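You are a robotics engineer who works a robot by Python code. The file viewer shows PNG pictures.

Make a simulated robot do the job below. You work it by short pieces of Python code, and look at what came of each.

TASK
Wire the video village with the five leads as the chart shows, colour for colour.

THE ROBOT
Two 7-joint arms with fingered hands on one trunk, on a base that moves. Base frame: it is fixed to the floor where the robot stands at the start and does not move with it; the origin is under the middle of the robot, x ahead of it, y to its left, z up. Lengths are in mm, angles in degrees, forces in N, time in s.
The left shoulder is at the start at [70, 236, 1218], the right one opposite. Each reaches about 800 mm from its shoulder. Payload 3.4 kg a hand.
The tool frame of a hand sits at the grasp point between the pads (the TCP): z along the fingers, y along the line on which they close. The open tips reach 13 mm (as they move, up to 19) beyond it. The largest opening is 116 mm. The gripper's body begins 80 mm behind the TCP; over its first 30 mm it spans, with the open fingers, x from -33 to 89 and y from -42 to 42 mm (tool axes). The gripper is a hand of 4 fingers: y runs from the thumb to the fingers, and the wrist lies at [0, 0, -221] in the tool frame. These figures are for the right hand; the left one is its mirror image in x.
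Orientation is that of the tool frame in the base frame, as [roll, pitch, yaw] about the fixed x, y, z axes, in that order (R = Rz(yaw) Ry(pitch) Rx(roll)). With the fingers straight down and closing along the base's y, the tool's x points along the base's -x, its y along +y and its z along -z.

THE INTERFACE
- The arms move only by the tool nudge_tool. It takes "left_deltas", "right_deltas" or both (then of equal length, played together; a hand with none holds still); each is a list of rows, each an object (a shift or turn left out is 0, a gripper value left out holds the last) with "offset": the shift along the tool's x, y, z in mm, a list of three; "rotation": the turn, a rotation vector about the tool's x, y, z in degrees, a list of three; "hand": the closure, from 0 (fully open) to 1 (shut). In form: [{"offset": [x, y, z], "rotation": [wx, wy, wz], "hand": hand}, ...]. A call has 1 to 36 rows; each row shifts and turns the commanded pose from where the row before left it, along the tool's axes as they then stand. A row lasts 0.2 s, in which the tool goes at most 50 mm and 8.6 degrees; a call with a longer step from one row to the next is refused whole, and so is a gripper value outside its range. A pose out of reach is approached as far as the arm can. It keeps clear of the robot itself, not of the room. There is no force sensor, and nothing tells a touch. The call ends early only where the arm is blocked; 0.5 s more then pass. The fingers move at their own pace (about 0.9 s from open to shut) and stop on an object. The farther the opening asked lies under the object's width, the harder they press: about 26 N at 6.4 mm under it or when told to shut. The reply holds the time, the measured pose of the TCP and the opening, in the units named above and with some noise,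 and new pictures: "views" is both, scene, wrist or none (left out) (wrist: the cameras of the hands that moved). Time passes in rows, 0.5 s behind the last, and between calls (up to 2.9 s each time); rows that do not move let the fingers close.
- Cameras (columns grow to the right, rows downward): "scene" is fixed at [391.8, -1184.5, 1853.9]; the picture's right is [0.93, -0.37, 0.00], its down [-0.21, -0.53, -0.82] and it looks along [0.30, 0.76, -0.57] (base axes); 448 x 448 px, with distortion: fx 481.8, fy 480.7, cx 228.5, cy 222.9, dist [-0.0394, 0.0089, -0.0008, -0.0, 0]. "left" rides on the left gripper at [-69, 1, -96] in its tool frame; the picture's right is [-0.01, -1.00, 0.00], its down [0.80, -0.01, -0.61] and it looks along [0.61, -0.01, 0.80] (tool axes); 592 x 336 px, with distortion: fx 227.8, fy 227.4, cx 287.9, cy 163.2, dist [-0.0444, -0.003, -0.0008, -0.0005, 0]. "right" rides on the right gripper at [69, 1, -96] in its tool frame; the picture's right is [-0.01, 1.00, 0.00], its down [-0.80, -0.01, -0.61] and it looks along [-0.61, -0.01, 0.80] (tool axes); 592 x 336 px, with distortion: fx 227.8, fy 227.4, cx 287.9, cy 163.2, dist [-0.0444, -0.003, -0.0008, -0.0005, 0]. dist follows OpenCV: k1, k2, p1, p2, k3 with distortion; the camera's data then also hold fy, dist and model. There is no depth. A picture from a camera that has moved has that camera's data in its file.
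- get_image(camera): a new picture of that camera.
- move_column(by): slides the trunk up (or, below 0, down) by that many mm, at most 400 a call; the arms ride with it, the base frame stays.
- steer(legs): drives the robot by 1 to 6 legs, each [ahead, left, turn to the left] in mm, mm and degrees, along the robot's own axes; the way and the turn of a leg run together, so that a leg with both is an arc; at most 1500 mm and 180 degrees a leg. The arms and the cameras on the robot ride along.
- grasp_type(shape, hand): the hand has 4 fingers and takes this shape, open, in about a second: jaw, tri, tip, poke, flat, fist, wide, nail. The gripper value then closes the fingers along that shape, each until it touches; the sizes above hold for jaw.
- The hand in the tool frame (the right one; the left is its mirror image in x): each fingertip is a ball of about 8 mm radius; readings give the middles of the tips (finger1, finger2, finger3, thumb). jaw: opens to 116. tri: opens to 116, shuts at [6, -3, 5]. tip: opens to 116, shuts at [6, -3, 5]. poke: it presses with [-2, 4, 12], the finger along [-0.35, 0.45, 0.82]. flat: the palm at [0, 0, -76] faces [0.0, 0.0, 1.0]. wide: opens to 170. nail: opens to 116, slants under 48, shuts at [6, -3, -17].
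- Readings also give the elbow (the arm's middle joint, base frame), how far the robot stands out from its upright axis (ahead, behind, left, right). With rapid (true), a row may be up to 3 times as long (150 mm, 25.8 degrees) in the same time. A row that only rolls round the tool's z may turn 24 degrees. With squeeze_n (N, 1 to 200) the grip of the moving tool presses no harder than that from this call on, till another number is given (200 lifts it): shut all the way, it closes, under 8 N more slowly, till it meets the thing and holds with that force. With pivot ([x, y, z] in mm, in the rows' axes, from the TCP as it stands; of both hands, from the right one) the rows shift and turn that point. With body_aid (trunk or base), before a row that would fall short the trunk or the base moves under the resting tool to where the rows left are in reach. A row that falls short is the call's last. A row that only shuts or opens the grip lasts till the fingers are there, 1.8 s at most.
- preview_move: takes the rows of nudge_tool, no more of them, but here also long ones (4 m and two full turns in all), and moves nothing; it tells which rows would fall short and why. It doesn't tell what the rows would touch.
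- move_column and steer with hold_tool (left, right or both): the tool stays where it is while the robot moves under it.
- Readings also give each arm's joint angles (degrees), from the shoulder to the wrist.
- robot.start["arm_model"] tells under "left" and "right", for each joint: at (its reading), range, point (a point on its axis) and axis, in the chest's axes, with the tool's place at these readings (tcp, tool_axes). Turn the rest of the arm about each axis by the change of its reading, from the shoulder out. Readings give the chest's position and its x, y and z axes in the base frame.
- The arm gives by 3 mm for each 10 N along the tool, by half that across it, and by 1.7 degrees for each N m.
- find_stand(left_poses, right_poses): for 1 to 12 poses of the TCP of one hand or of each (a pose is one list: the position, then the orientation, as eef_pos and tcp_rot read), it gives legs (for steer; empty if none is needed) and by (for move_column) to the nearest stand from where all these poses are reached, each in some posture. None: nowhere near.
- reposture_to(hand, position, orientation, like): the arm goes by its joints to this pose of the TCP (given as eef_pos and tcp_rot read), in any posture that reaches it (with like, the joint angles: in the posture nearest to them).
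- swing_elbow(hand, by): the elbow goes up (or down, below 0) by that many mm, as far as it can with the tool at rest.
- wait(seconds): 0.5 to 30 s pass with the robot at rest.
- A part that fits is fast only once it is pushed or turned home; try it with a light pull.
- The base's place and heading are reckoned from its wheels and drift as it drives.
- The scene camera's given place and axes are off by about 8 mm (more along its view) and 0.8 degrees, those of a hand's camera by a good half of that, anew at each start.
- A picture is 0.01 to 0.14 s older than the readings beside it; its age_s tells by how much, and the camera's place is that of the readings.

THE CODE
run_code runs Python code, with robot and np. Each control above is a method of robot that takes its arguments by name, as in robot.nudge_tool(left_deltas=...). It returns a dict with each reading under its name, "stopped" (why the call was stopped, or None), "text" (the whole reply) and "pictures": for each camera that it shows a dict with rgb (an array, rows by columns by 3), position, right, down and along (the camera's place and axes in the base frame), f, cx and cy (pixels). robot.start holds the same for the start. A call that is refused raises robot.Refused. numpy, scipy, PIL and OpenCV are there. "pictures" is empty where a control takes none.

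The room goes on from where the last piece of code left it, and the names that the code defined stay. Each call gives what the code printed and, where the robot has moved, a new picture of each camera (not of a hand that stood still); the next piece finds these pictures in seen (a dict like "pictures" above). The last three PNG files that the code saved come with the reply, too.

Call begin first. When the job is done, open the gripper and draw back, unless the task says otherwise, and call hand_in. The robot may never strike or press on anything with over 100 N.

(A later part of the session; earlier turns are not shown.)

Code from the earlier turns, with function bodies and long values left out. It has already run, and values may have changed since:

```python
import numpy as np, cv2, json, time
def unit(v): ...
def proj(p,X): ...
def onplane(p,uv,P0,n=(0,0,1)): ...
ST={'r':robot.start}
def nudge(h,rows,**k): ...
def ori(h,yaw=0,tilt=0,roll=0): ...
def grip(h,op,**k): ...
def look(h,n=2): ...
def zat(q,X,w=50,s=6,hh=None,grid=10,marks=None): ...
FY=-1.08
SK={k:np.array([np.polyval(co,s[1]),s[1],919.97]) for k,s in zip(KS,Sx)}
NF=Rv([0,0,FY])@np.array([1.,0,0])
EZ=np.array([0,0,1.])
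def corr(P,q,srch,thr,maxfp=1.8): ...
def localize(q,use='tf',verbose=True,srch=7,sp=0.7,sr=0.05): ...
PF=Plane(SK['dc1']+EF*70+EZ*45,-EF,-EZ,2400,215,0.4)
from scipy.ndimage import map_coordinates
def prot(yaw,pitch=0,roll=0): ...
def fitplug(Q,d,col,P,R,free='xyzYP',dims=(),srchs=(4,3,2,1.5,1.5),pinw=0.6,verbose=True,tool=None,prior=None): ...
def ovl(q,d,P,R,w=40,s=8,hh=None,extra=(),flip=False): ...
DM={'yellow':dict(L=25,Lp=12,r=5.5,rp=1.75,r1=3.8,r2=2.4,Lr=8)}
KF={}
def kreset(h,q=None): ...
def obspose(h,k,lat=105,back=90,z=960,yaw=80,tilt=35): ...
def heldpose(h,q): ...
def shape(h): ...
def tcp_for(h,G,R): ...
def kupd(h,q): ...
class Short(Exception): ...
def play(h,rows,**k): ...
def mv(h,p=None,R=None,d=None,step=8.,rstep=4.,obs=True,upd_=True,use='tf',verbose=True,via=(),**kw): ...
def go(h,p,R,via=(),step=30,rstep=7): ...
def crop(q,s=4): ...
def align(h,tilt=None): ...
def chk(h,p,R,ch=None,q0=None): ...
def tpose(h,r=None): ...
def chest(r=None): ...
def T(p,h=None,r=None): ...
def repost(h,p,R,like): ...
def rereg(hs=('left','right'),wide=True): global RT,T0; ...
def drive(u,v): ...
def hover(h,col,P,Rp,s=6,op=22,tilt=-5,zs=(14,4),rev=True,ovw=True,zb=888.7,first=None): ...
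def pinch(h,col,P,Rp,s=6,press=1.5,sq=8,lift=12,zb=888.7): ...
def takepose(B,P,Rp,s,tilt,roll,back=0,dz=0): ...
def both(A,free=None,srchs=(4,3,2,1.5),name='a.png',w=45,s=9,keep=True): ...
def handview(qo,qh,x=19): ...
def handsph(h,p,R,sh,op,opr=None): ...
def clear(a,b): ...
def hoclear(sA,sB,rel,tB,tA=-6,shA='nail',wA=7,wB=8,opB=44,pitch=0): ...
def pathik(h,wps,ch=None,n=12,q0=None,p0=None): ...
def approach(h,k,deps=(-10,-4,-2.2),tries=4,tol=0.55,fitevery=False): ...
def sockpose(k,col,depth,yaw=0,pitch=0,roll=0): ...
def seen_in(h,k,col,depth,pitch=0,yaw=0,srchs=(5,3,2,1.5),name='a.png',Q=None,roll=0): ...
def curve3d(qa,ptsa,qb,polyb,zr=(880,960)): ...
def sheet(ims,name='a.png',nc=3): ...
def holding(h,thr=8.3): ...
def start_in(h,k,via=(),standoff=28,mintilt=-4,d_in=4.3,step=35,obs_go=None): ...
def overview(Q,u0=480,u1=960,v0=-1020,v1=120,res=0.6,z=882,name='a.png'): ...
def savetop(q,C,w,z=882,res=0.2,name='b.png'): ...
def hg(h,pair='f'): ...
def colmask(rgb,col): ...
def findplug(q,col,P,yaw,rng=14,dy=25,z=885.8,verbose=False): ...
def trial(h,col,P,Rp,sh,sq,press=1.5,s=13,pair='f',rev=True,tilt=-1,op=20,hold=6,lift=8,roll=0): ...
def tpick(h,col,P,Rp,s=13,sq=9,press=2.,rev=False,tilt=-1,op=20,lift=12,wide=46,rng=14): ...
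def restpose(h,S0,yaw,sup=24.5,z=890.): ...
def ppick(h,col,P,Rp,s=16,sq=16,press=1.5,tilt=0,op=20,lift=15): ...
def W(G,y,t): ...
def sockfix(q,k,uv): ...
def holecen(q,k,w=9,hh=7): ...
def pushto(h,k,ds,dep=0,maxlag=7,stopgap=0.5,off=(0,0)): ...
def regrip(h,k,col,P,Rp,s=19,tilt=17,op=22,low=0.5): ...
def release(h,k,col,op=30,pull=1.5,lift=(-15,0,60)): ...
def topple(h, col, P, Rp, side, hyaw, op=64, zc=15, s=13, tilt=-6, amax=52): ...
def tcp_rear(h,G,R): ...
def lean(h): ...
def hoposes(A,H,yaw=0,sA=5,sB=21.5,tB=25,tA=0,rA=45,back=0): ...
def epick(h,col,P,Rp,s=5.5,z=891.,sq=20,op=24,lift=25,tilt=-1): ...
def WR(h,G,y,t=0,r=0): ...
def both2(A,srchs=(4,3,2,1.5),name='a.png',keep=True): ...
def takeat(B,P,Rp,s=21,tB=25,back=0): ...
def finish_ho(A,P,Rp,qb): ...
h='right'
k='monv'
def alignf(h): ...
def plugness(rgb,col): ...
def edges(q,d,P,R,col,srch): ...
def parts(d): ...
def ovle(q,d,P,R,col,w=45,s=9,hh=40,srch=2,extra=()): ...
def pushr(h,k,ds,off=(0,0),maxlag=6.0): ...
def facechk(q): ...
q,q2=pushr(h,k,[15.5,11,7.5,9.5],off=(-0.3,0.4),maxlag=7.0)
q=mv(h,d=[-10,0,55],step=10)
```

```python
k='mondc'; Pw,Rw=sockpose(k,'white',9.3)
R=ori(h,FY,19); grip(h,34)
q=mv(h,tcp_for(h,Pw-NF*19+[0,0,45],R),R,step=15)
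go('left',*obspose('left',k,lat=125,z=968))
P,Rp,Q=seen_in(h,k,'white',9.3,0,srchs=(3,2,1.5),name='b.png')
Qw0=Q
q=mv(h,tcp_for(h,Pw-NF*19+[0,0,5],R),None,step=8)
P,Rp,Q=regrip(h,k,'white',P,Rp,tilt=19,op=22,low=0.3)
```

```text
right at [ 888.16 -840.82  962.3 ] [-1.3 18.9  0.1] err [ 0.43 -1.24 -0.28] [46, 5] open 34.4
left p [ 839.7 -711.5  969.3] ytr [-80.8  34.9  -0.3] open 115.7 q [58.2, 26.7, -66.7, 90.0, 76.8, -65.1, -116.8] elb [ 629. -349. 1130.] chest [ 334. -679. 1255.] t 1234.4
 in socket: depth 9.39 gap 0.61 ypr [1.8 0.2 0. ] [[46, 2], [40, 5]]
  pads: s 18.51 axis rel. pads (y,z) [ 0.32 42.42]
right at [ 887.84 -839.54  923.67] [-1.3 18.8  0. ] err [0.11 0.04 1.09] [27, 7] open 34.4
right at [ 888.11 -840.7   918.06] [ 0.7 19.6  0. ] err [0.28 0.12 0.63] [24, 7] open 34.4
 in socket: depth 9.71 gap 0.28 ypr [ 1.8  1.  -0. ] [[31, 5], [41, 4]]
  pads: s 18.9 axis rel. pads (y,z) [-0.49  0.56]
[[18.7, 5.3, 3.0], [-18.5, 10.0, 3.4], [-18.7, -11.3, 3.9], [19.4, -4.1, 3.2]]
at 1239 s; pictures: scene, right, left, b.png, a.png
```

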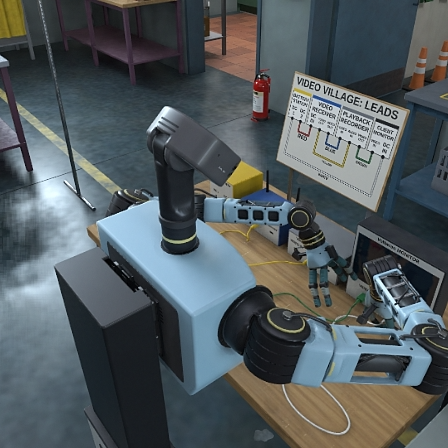

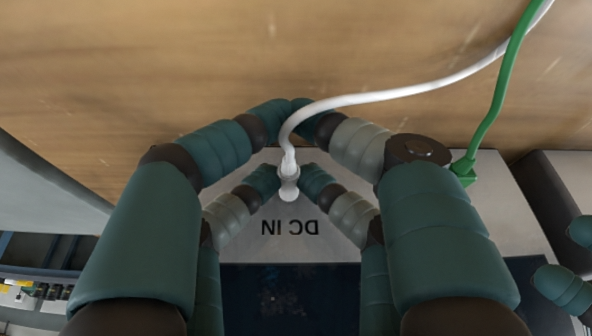

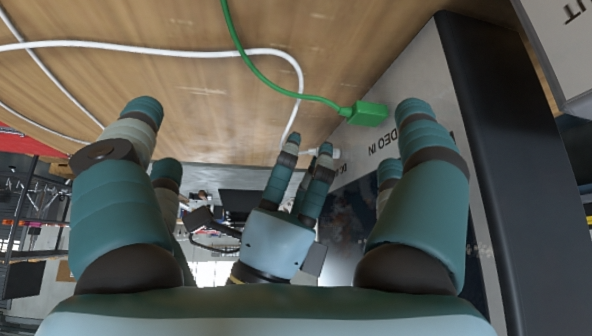

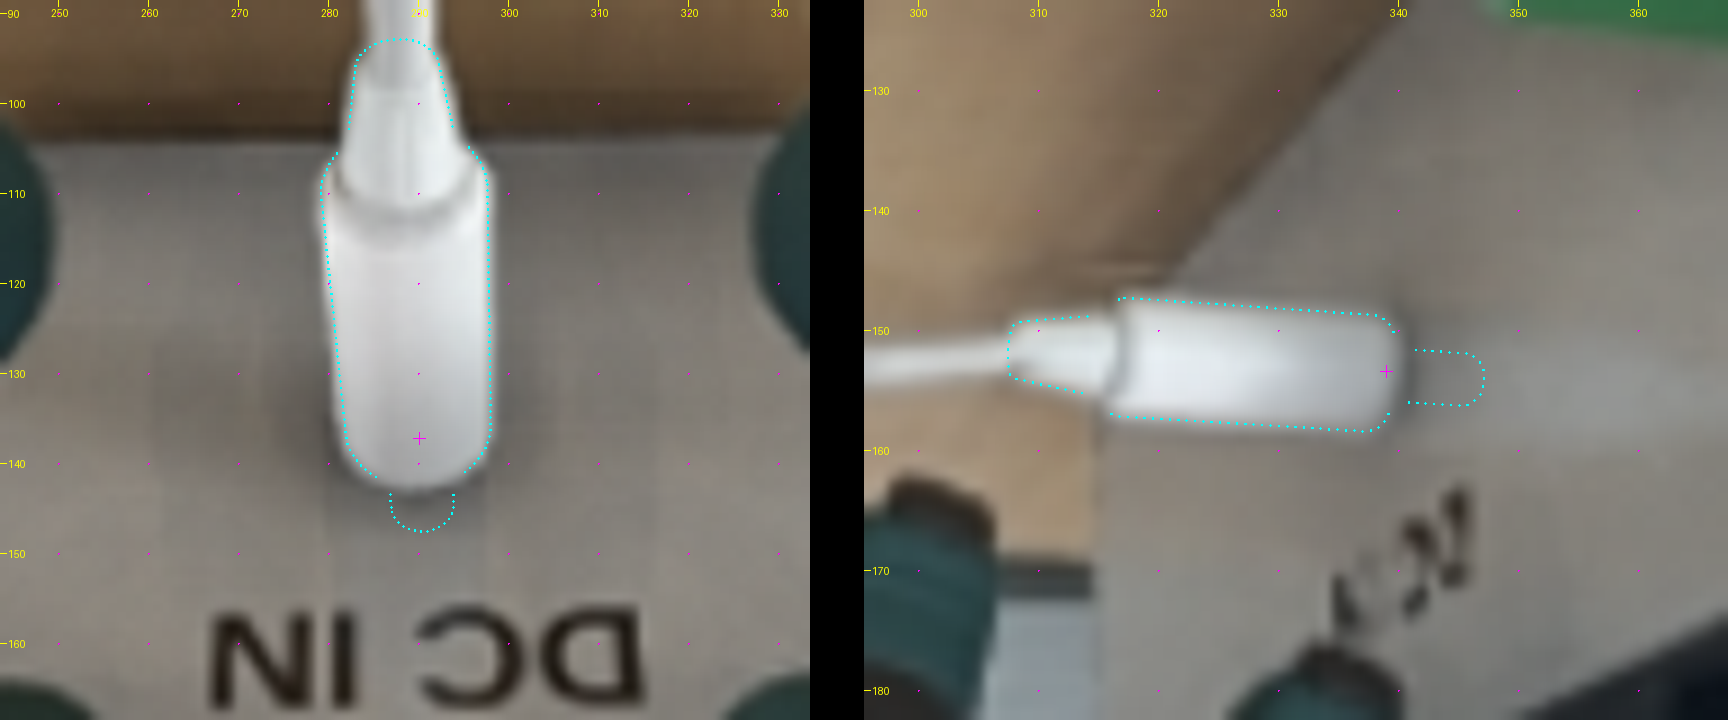

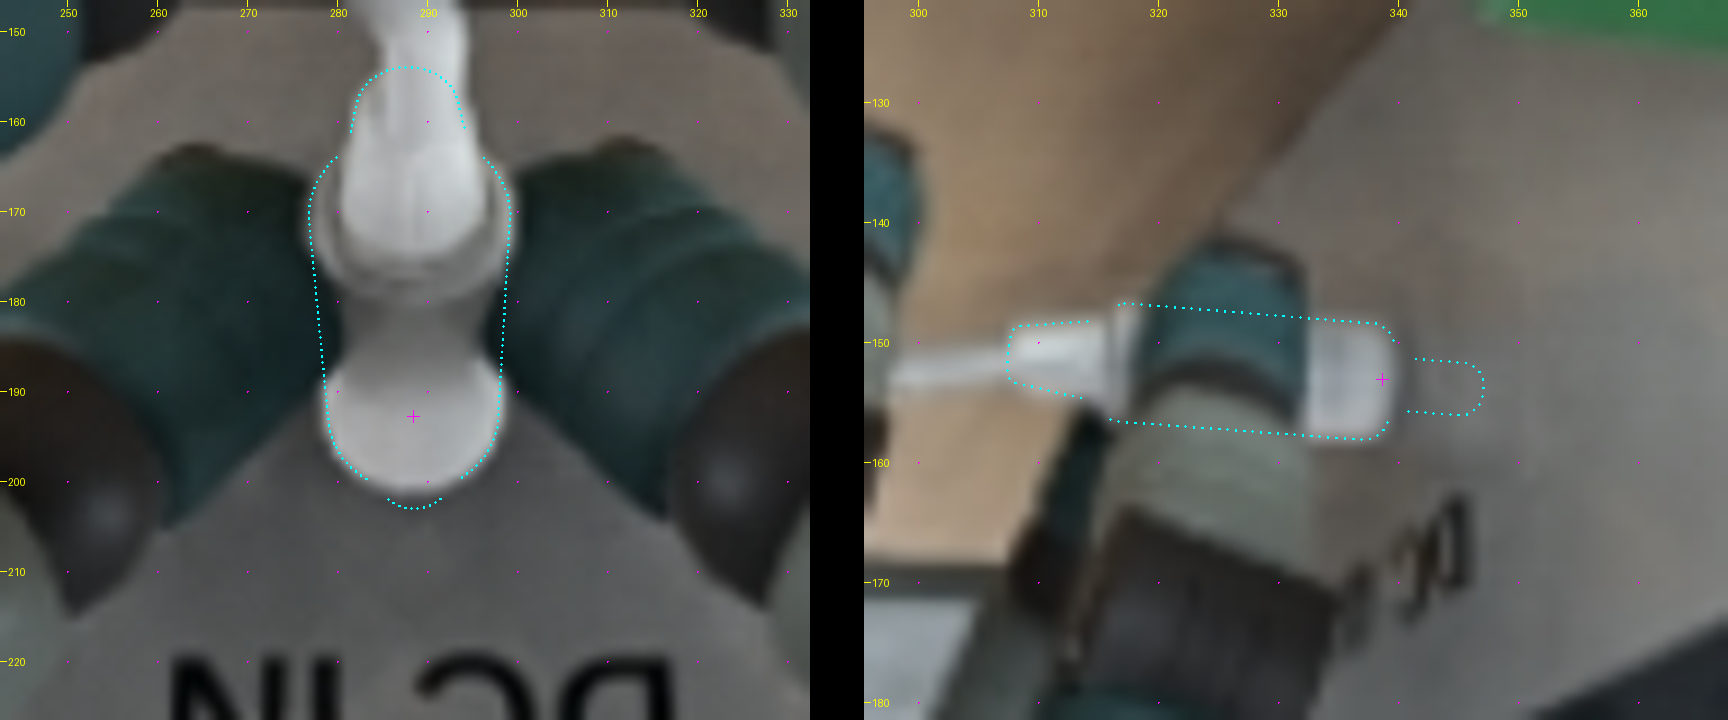

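```python
q,q2=pushr(h,k,[12,14.5,16.5,10,8,9.7],off=(0,0),maxlag=7.0)
grip(h,34); q=mv(h,d=[-12,-6,55],step=10)
P,Rp,Q=seen_in(h,k,'white',9.5,0,srchs=(3,2,1.5))
sheet([zat(x,SK[k],22,20,14) for x in (Qw0[1],Q[1])],'b.png')
```

```text
cmd 12 rigid tip [9.96 0.35 0.38] lag 2.04 [31, 5]
 cmd 14.5 rigid tip [10.42  0.42  0.23] lag 4.08 [31, 6]
 cmd 16.5 rigid tip [10.71  0.44 -0.03] lag 5.79 [32, 7]
 cmd 10 rigid tip [10.04  0.46 -0.08] lag -0.04 [31, 6]
 cmd 8 rigid tip [ 9.71  0.31 -0.39] lag -1.71 [31, 7]
 cmd 9.7 rigid tip [9.62 0.26 0.08] lag 0.08 [33, 6]
right at [ 875.84 -844.77  971.75] [ 0.7 19.5  0. ] err [-0.4   1.86 -0.77] [50, 3] open 34.0
 in socket: depth 9.44 gap 0.55 ypr [ 1.9  1.4 -0. ] [[50, 2], [41, 7]]
  pads: s 29.78 axis rel. pads (y,z) [ 3.75 52.2 ]
at 1247 s; pictures: scene, right, a.png, b.png
```

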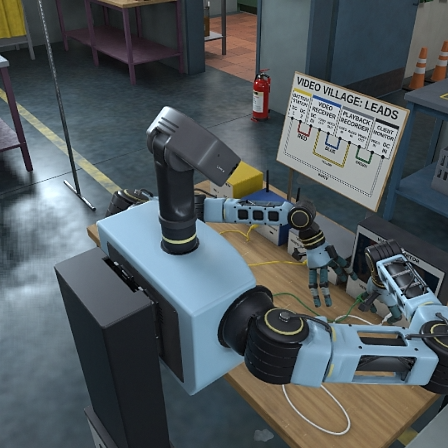

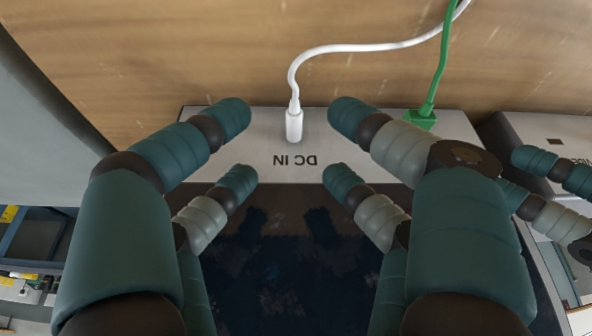

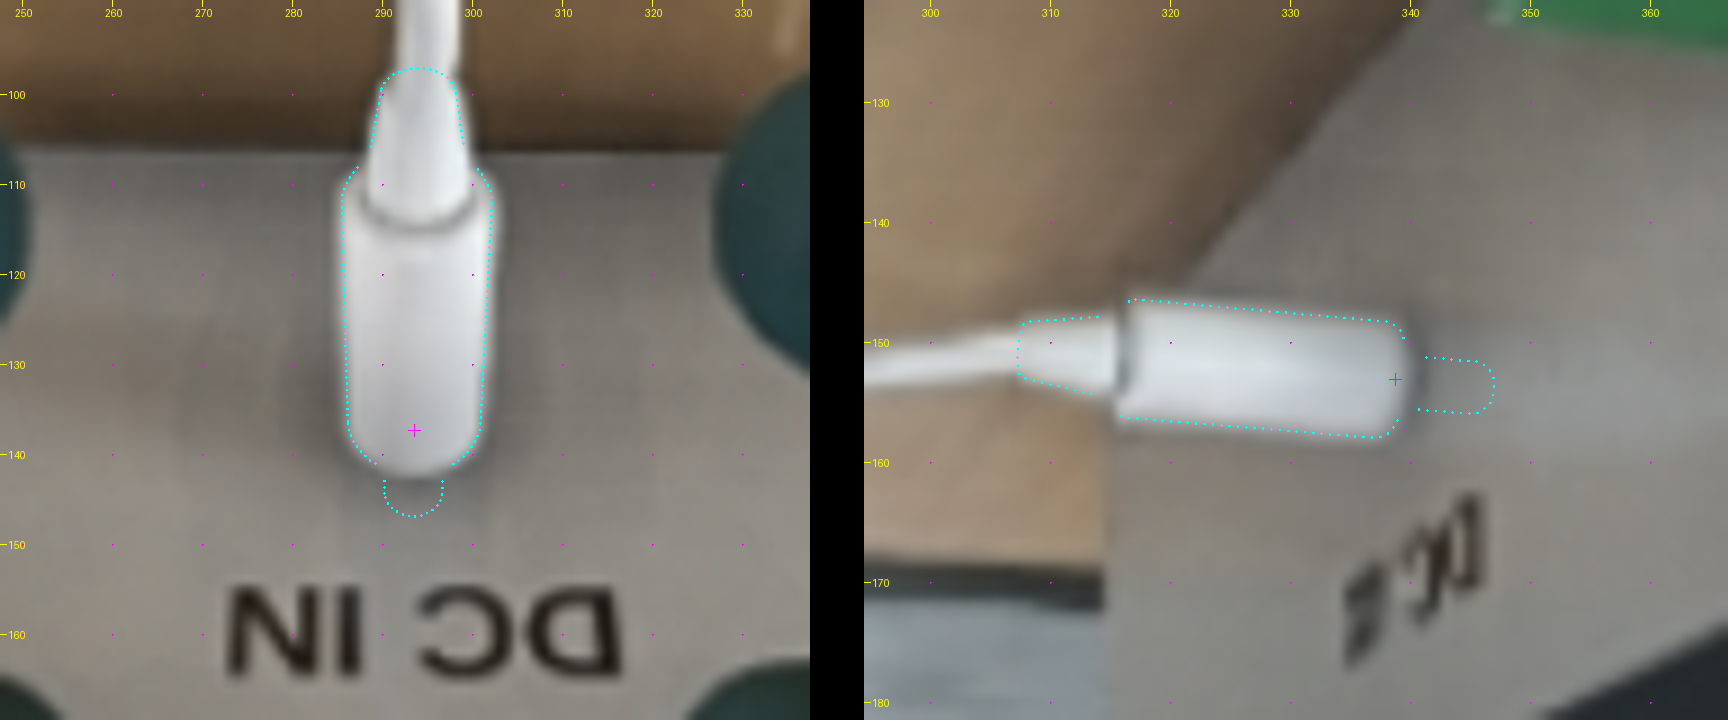

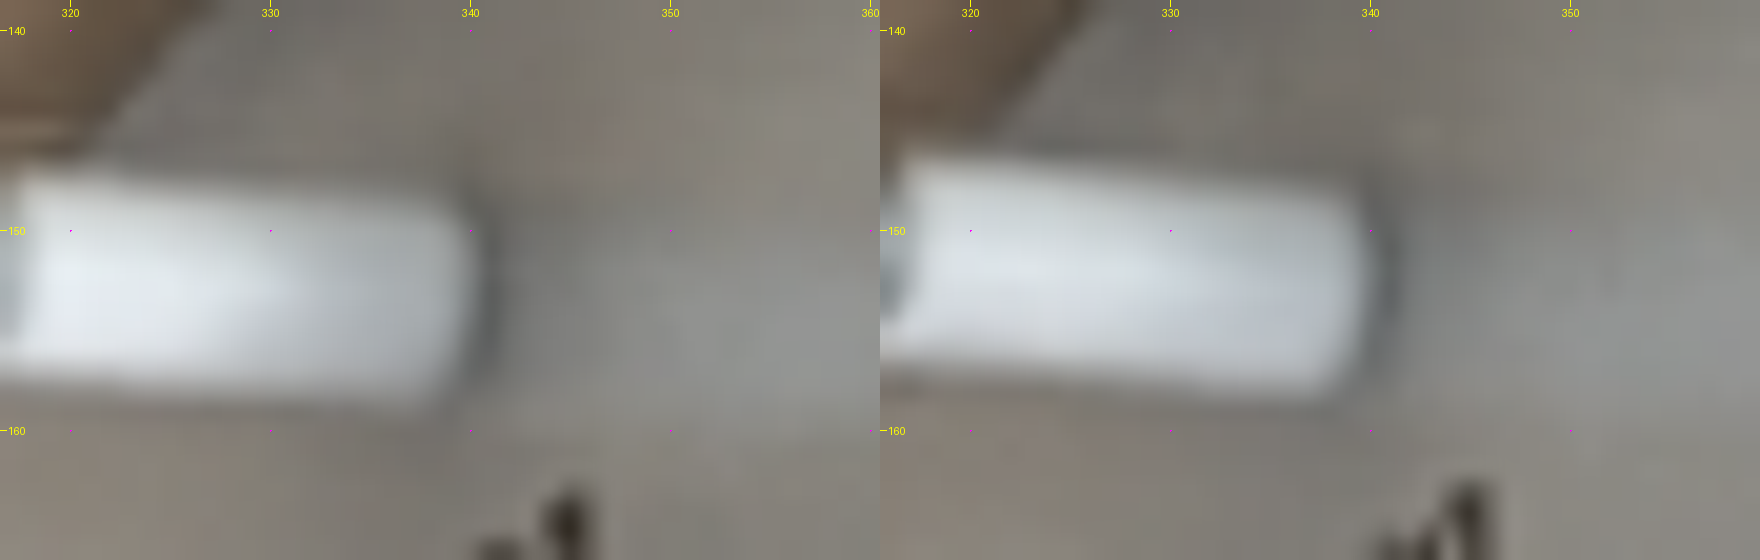

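```python
go('left',[780,-500,1030],ori('left',-20,5),via=[([815,-700,1010],ori('left',-75,25))])
go('right',[790,-830,1030],ori('right',0,0)); grip('right',116)
drive(290,-520)
go('right',[730,-660,1050],ori('right',0,-15)); qr=localize(look('right'))
go('left',[660,-330,1050],ori('left',0,-15)); ql=localize(look('left'))
overview([ql,qr],v0=-900,v1=-50,res=0.5)
```

```text
left p [ 783.  -499.4 1029.6] ytr [-20.2   4.9  -0.2] open 115.7 q [66.2, 50.7, -63.5, 114.3, 76.1, -98.8, -51.1] elb [ 592. -251. 1191.] chest [ 333. -677. 1256.] t 1249.4
right p [ 789.1 -828.6 1029.1] ytr [ 0.5 -0.1  0.1] open 34.0 q [84.0, 42.1, -83.6, 104.3, 86.2, -93.4, -29.4] elb [  620. -1080.  1234.] chest [ 333. -677. 1256.] t 1250.6
 reg left [-0.52 -2.48 -0.2  -0.03 -0.06 -0.06] [158, 23] 0.05
 reg right [ 1.14 -2.04 -0.02  0.07  0.   -0.01] [174, 18] 0.06
 reg left [-0.96 -0.25 -0.16 -0.03 -0.05 -0.02] [158, 23] 0.04
 reg right [ 0.86  0.29 -0.05  0.05 -0.01  0.02] [171, 18] 0.06
chest [ 291.7 -522.9 1255.3] yaw -0.58
right p [ 729.7 -660.7 1049.8] ytr [  0.1 -14.9   0.1] open 114.8 q [84.7, 35.2, -81.5, 92.9, 98.6, -103.5, -31.4] elb [ 596. -896. 1237.] chest [ 292. -523. 1255.] t 1255.3
loc right [-0.11 -0.03 -0.36  0.05  0.02 -0.04] [180, 17] 0.06 tcp [ 730.15 -660.77 1049.26] [  0.05 -14.97   0.16]
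left p [ 657.4 -328.7 1052.4] ytr [  0.  -15.    0.3] open 115.7 q [77.0, 54.8, -72.7, 116.4, 99.4, -106.3, -26.3] elb [ 540.  -84. 1223.] chest [ 292. -524. 1252.] t 1256.8
loc left [-0.14 -0.42  0.13  0.02  0.04  0.01] [157, 0] 0.05 tcp [ 657.46 -329.52 1052.07] [  0.08 -14.98   0.25]
at 1257 s; pictures: scene, right, left, a.png
```

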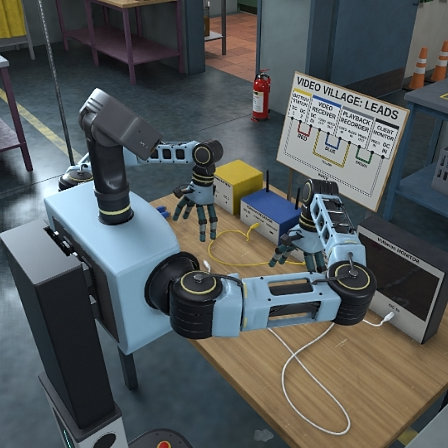

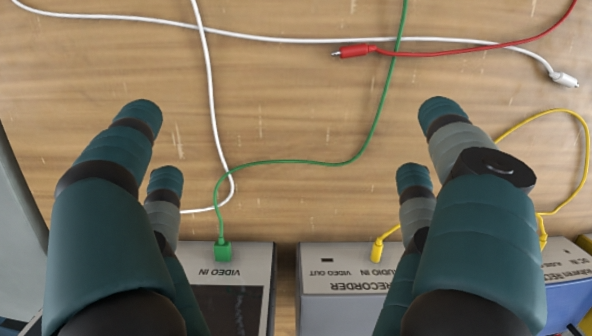

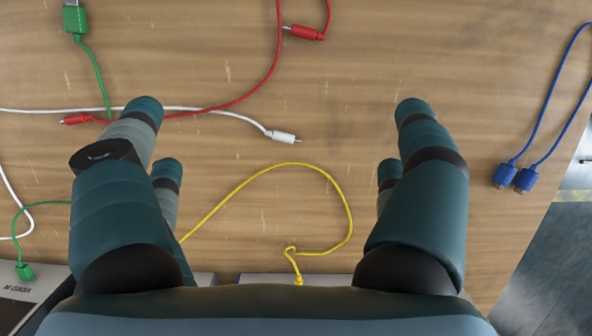

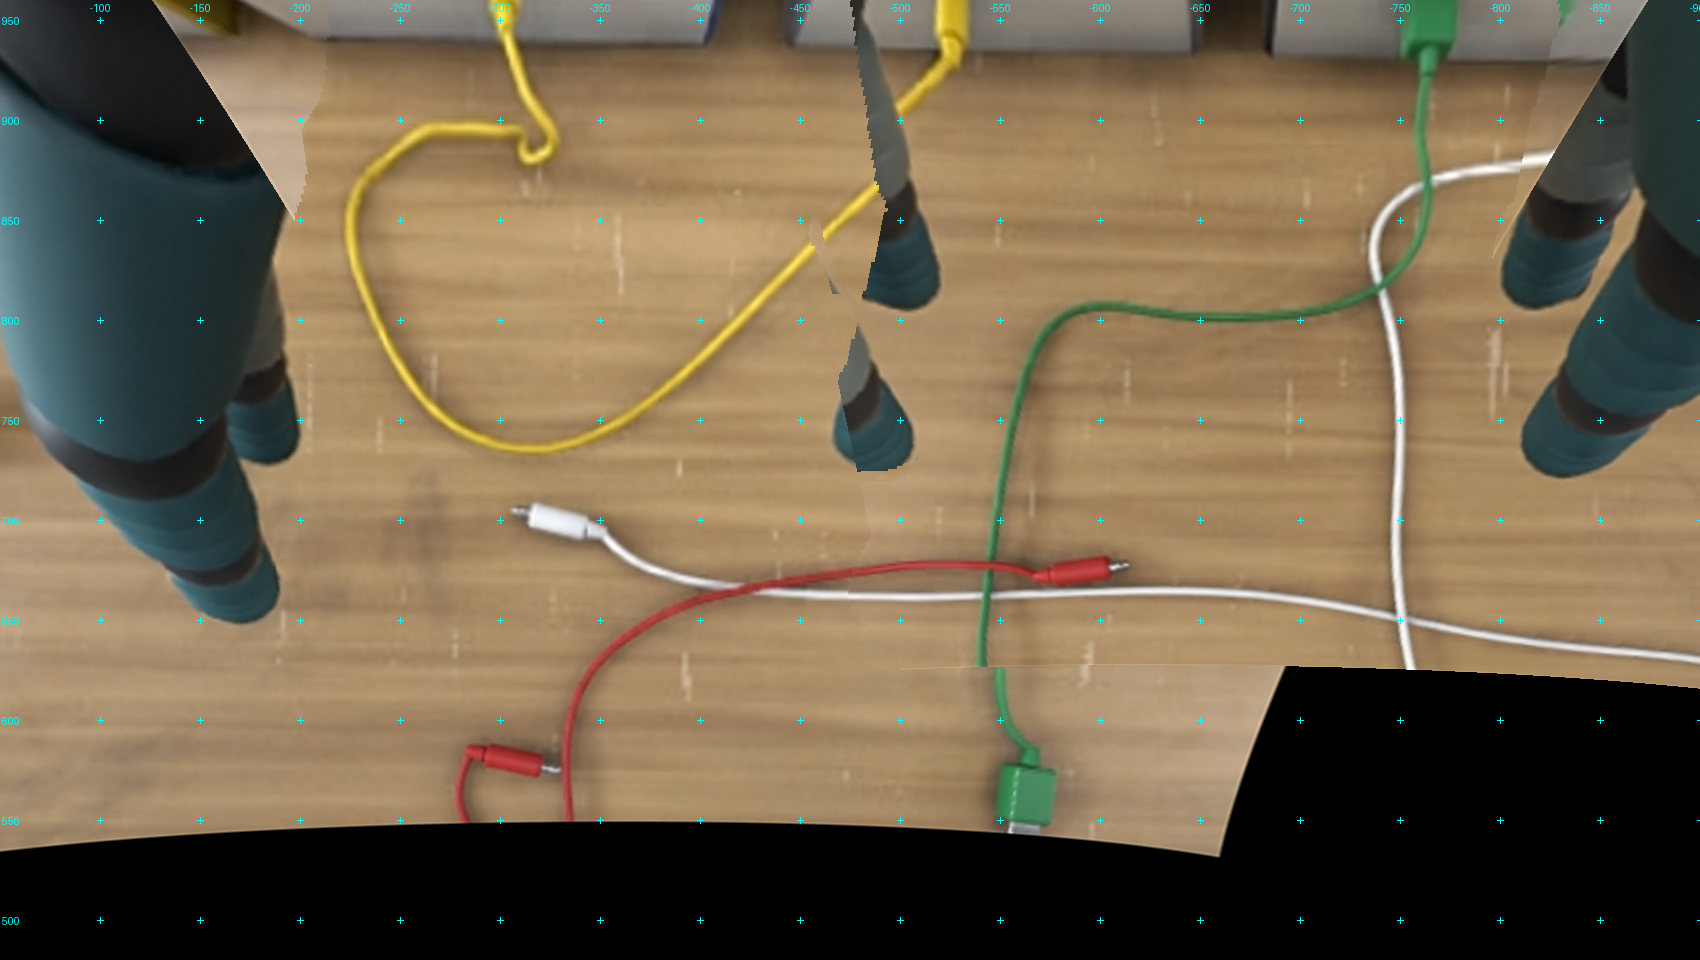

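```python
h='right'; R=ori(h,90,0); go(h,tcp_for(h,[682,-634,935],R),R,via=[([700,-660,1010],ori(h,45,0))]); grip(h,4)
q=localize(look(h)); kreset(h,q)
q=mv(h,tcp_for(h,[681.5,-634,898],R),R,step=12); savetop(q,[670,-620],60,882,0.15,'a.png')
q=mv(h,tcp_for(h,[681.5,-634,889.8],R),R,step=4,upd_=False)
q=mv(h,d=[-38,0,0],step=5,upd_=False)
q=mv(h,d=[4,0,45],step=10); grip(h,116); q=localize(look(h)); savetop(q,[680,-590],70,884,0.16,'b.png')
PA,RA_=findplug(q,'red',[675,-603],-85,verbose=True)
```

```text
right p [ 683.8 -653.9  938.6] ytr [90.1  0.   0.4] open 114.8 q [75.2, 43.9, -91.8, 115.7, 75.4, -84.0, -107.9] elb [ 564. -933. 1199.] chest [ 291. -523. 1258.] t 1260.0
loc right [ 0.66  0.21 -0.01 -0.09 -0.02  0.1 ] [59, 8] 0.12 tcp [ 683.07 -653.7   938.71] [90.06 -0.09  0.44]
right at [ 681.81 -653.2   902.26] [90.  -0.  -0.2] err [ 0.31 -0.2  -0.04] [44, 1] open 3.5
right at [ 682.4  -651.93  895.16] [90.1 -0.  -0.2] err [0.9  1.07 1.06] [37, 0] open 3.5
right at [ 643.95 -652.22  895.42] [90.  -0.  -0.3] err [0.45 0.78 1.32] [36, 0] open 3.5
right at [ 648.42 -652.22  939.28] [90.  -0.1 -0.3] err [0.92 0.78 0.18] [55, 5] open 3.8
loc right [ 0.47 -0.14  0.66 -0.03  0.03  0.06] [54, 5] 0.11 tcp [ 648.43 -652.18  939.28] [90.04 -0.07 -0.22]
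found [1120.7  672.  -605.5  -82.5]
plug [ 672.21 -606.07  885.75] [-82.  -0.   0.] tip [ 673.59 -615.98  885.75] n [58] res 0.09 sd [0.06 0.12 0.2 ] {}
at 1271 s; pictures: scene, right, a.png, b.png
```

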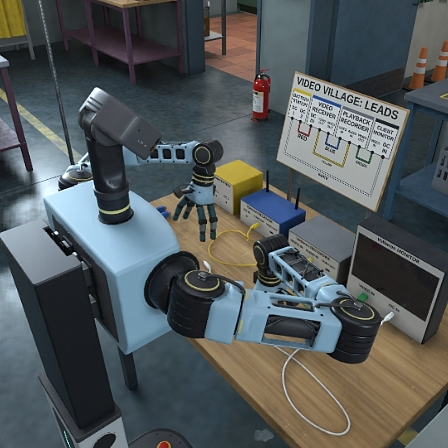

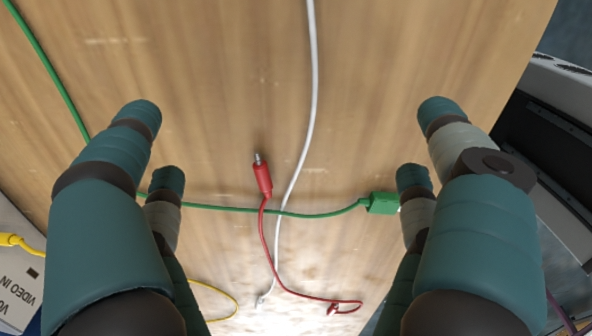

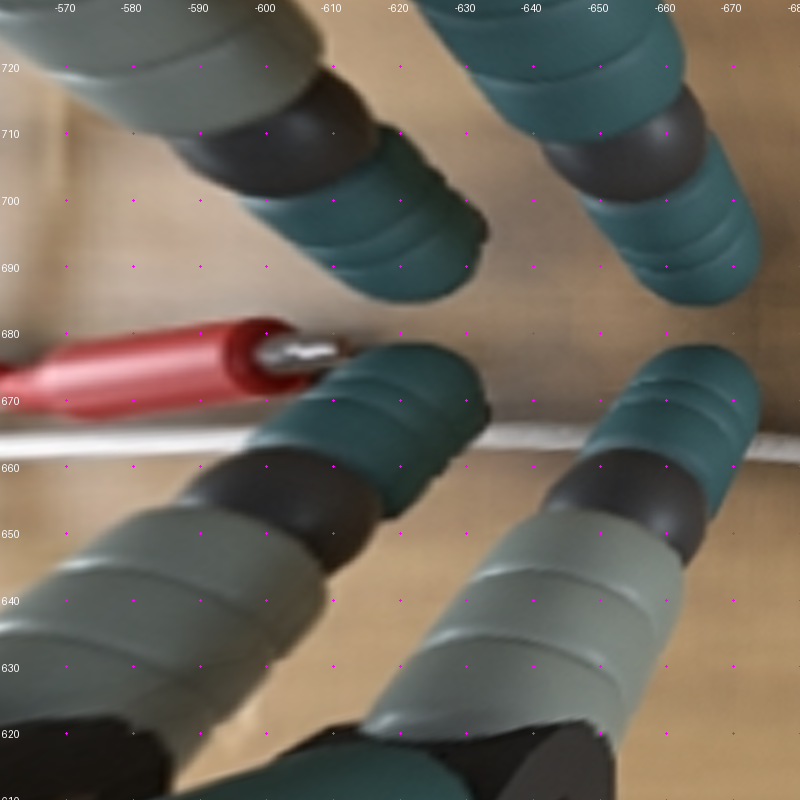

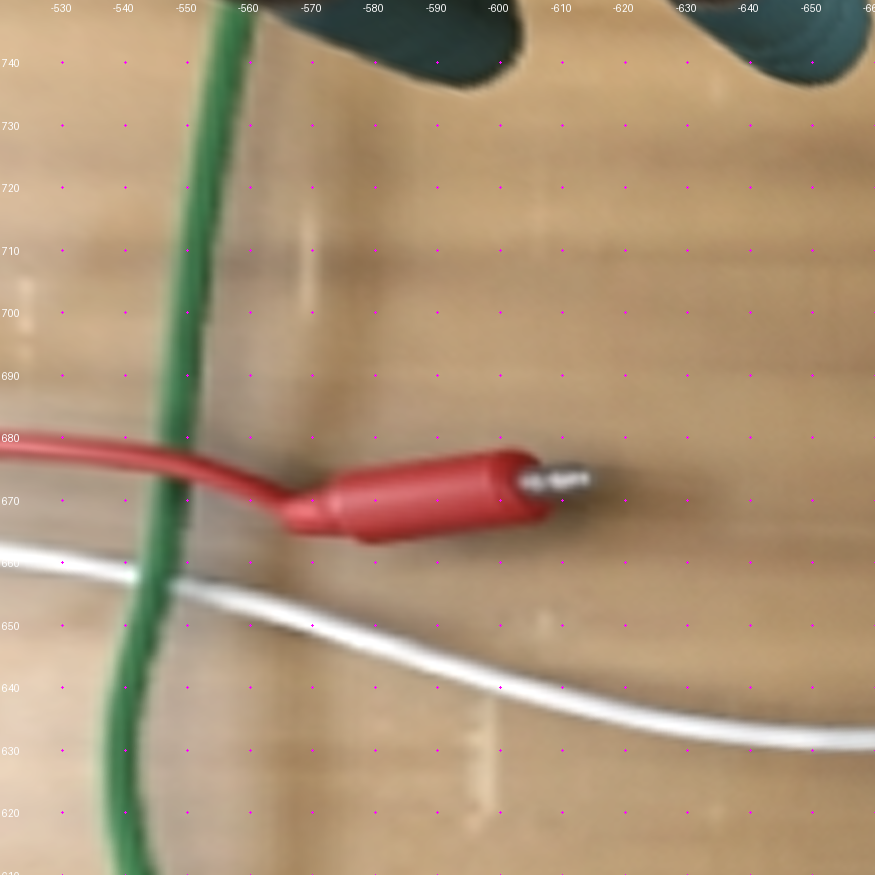

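```python
kreset(h,q)
q1,P1,R1=tpick(h,'red',PA,RA_,rev=True,lift=12,wide=40)
S0=np.array([725,-553.5,882.])
def cablept(q,S0,col,ax,rng=8):
    t=np.arange(-rng,rng,.25); out=[]
    ey=np.cross(EZ,ax)
    for l in (-32,-28,-24,24,28,32,-9,9):
        uv=proj(q,S0+ey*l+t[:,None]*ax); c=np.stack([map_coordinates(q['rgb'][...,i].astype(np.float32),[uv[:,1],uv[:,0]],order=1) for i in range(3)],-1)
        m=colmask(c,col); out.append((l,round(float(t[m].mean()),1) if m.sum()>6 else None))
    return out
if holding(h):
    p,R=restpose(h,S0,-96,sup=24)
    q2=mv(h,p+[0,0,6],R,via=[((KF[h]['p']+p)/2+[0,0,8],KF[h]['R'])],step=12,rstep=4); print(hg(h))
    print(cablept(q2,S0,'green',prot(-96)[:,0]))
    sheet([ovl(x,DM['red'],*heldpose(h,x),60,7,50,extra=[S0]) for x in (q1,q2)],'a.png')
```

```text
found [1189.3  672.2 -606.1  -82. ]
plug [ 672.16 -606.18  885.75] [-81.9  -0.    0. ] tip [ 673.56 -616.08  885.75] n [73] res 0.09 sd [0.04 0.08 0.14] {}
plug [ 671.48 -607.2   895.98] [-82.4   0.2  -0. ] tip [ 672.81 -617.11  896.02] n [72] res 0.14 sd [0.04 0.18 0.31 0.13 0.46] {}
halfgap 11.0 11.0
right at [ 723.51 -582.13  904.43] [84.3 -1.   0.2] err [1.28 0.4  0.09] [37, 3] open 3.6
11.0
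[(-32, None), (-28, None), (-24, None), (24, None), (28, None), (32, None), (-9, None), (9, None)]
at 1284 s; pictures: scene, right, a.png
```

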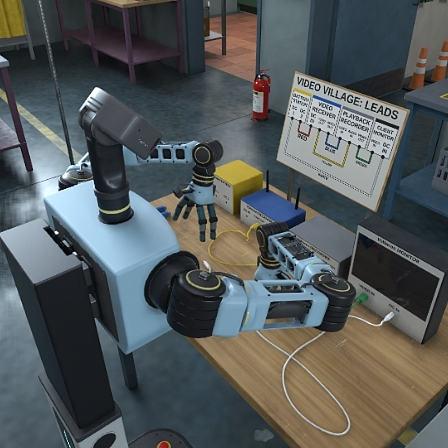

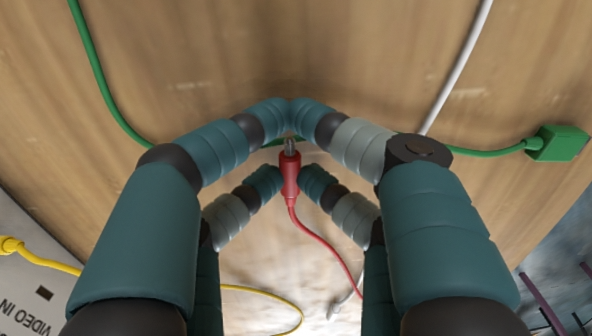

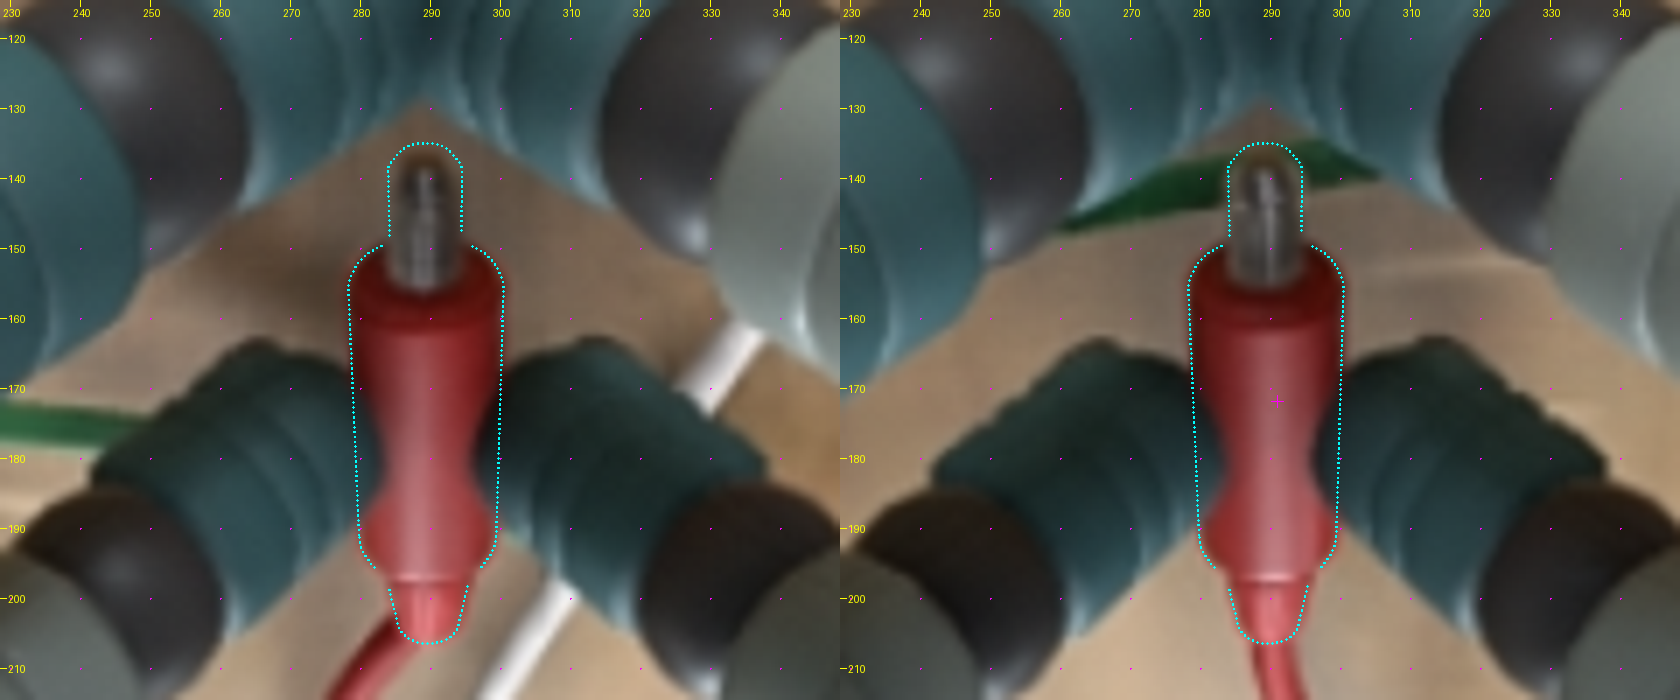

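```python
a_=onplane(q2,np.array([[268,143.2],[289,139.5],[299,137.8]]),882.); print(a_)
t_=unit(a_[0]-a_[2]); yaw=np.degrees(np.arctan2(-t_[0],t_[1])); print(yaw)
p,R=restpose(h,a_[1],yaw,sup=24)
q2=mv(h,p+[0,0,5],R,step=6)
sheet([ovl(q2,DM['red'],*heldpose(h,q2),90,6,60,extra=[a_[1]])],'a.png')
```

```text
[[ 735.91 -575.97  882.  ]
 [ 723.72 -577.03  882.  ]
 [ 718.01 -577.49  882.  ]]
-85.13987886553005
right at [ 724.78 -606.04  903.7 ] [94.6 -1.1 -0. ] err [-1.73 -0.    0.29] [41, 2] open 3.5
at 1285 s; pictures: scene, right, a.png
```

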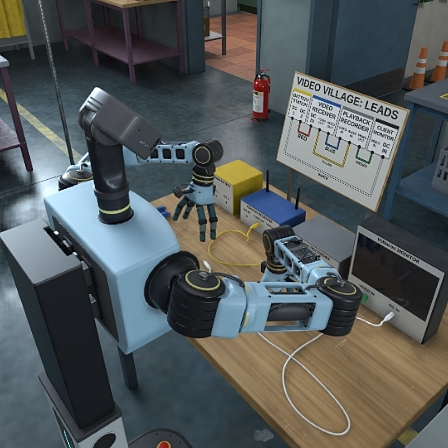

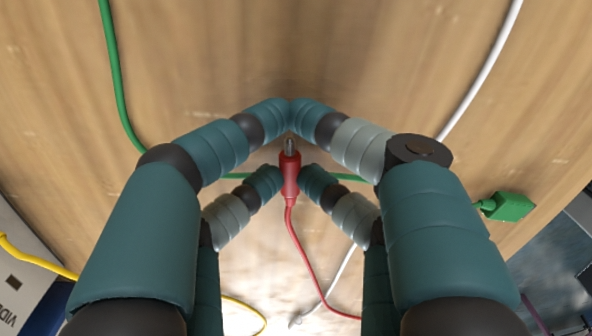

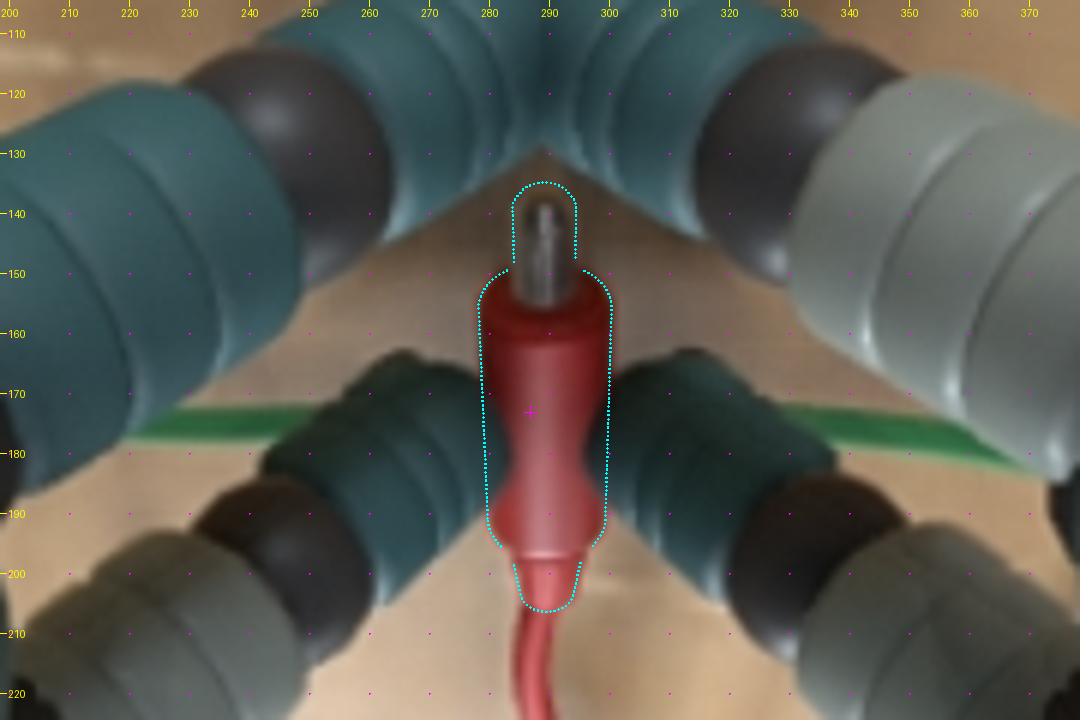

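```python
p,R=restpose(h,a_[1]+[0,0.6,0],yaw,sup=24,z=890.6)
q3=mv(h,p+[0,0,1.5],None,step=3); q3=mv(h,p,None,step=2); print(hg(h))
nudge(h,[{'hand':1-13/116},{},{'hand':1-20/116},{}],squeeze_n=200)
P,Rp=heldpose(h,q3); P[2]=886.3
q5=mv(h,d=[0,0,35]); grip(h,116)
go(h,[735,-720,985],ori(h,70,20)); q6=localize(look(h),verbose=False)
h='left'; R=ori(h,yaw,0); go(h,tcp_for(h,P-Rp[:,0]*16+[0,0,35],R),R,via=[([700,-480,1000],ori(h,-60,0))]); grip(h,50)
q7=localize(look(h),verbose=False); kreset(h,q7)
P,Rp,_=fitplug([q5,q6,q7],DM['red'],'red',P,prot(yaw,-10),pinw=0.2)
sheet([ovl(x,DM['red'],P,Rp,45,7,45) for x in (q5,q6,q7)],'a.png')
print([ (s,(P-Rp[:,0]*s)[2].round(1)) for s in (13,15,17,19)])
```

```text
right at [ 727.58 -605.92  900.51] [94.5 -1.2  0. ] err [ 1.1  -0.49 -0.06] [35, 2] open 3.5
right at [ 726.7  -604.93  898.96] [94.6 -1.2 -0. ] err [ 0.22  0.5  -0.11] [36, 1] open 3.5
11.0
right at [ 726.33 -604.5   934.96] [94.6 -1.2 -0. ] err [-0.27  0.66  0.95] [49, 6] open 19.6
right p [ 737.1 -718.8  985.7] ytr [70.1 20.1 -0.2] open 115.3 q [72.6, 65.8, -81.1, 115.5, 88.0, -67.9, -113.1] elb [ 490. -999. 1213.] chest [ 292. -523. 1256.] t 1292.0
left p [ 724.2 -566.6  925.7] ytr [-85.2  -0.    0.2] open 115.7 q [72.6, 8.7, -88.6, 84.3, 72.7, -87.0, -98.8] elb [ 627. -277. 1171.] chest [ 291. -526. 1254.] t 1295.5
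plug [ 724.7  -601.42  886.05] [-77.7 -10.4   0. ] tip [ 726.79 -611.03  884.24] n [86, 44, 71] res 0.15 sd [0.03 0.06 0.13 0.11 0.45] {}
[(13, np.float64(888.4)), (15, np.float64(888.8)), (17, np.float64(889.1)), (19, np.float64(889.5))]
at 1298 s; pictures: scene, right, left, a.png
```

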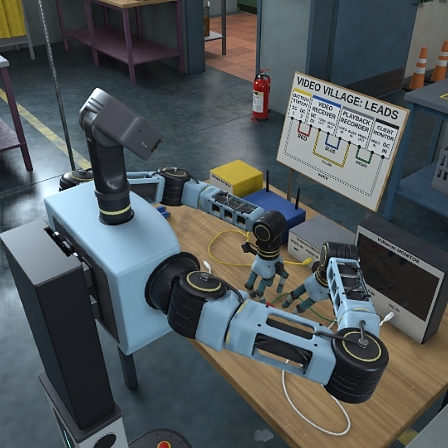

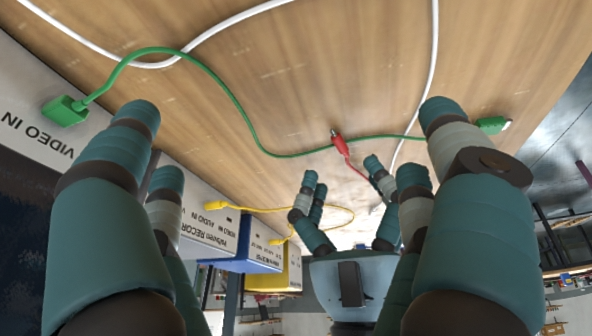

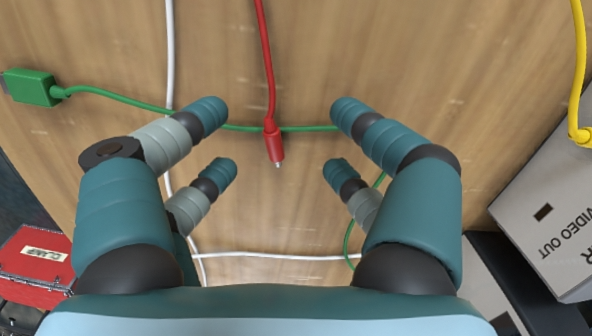

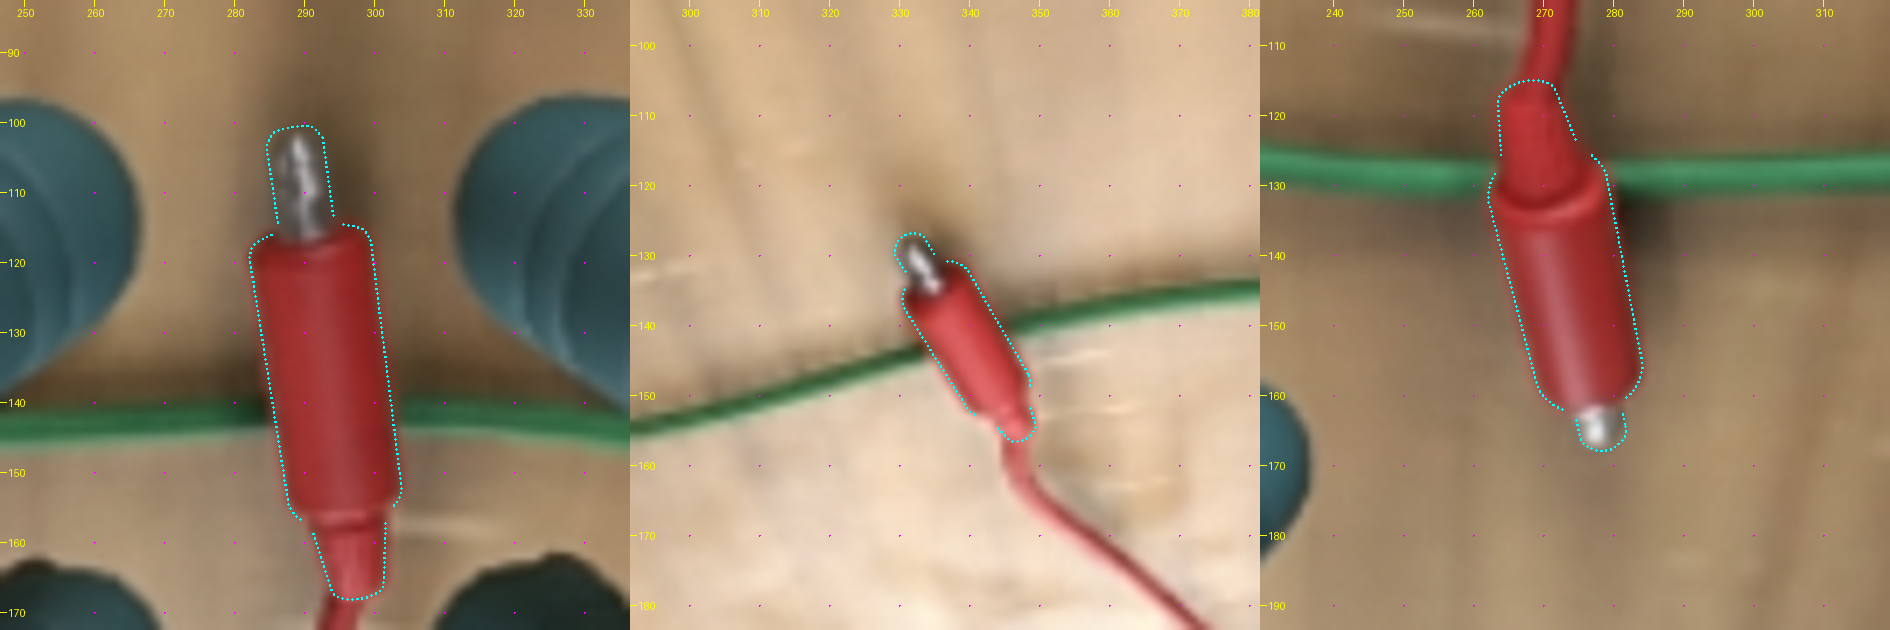

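```python
q0,q1=ppick(h,'red',P,Rp,s=15.5)
sheet([ovl(x,DM['red'],*heldpose(h,x),60,7,60) for x in (q0,q1)],'a.png')
def WF(h,G,y,t=0,r=0): R=ori(h,y,t,r); return (tcp_for(h,G,R),R)
if holding(h):
    wp=[WF(h,[735,-560,980],-62,5),WF(h,[750,-450,1040],-25,10),WF(h,[770,-330,1030],0,10)]
    q=mv(h,*wp[-1],via=wp[:-1],step=15,rstep=5); print(hg(h),hg(h,'r'))
```

```text
ball z 890.45 axis z 888.86
plug [ 732.46 -600.1   886.05] [-68.4 -10.4   0. ] tip [ 736.09 -609.24  884.24] n [55] res 0.35 sd [0.06 0.09 0.17] {}
halfgap 11.05 11.05 [[-18.7, 6.3, 5.4], [18.9, 7.1, 3.3], [18.8, -15.0, 4.1], [-18.4, -5.1, 4.7]]
left at [ 751.56 -330.63 1031.88] [-0.1 10.  -0. ] err [ 1.02 -0.63  0.94] [158, 8] open 0.1
11.05 5.9
at 1311 s; pictures: scene, left, a.png
```

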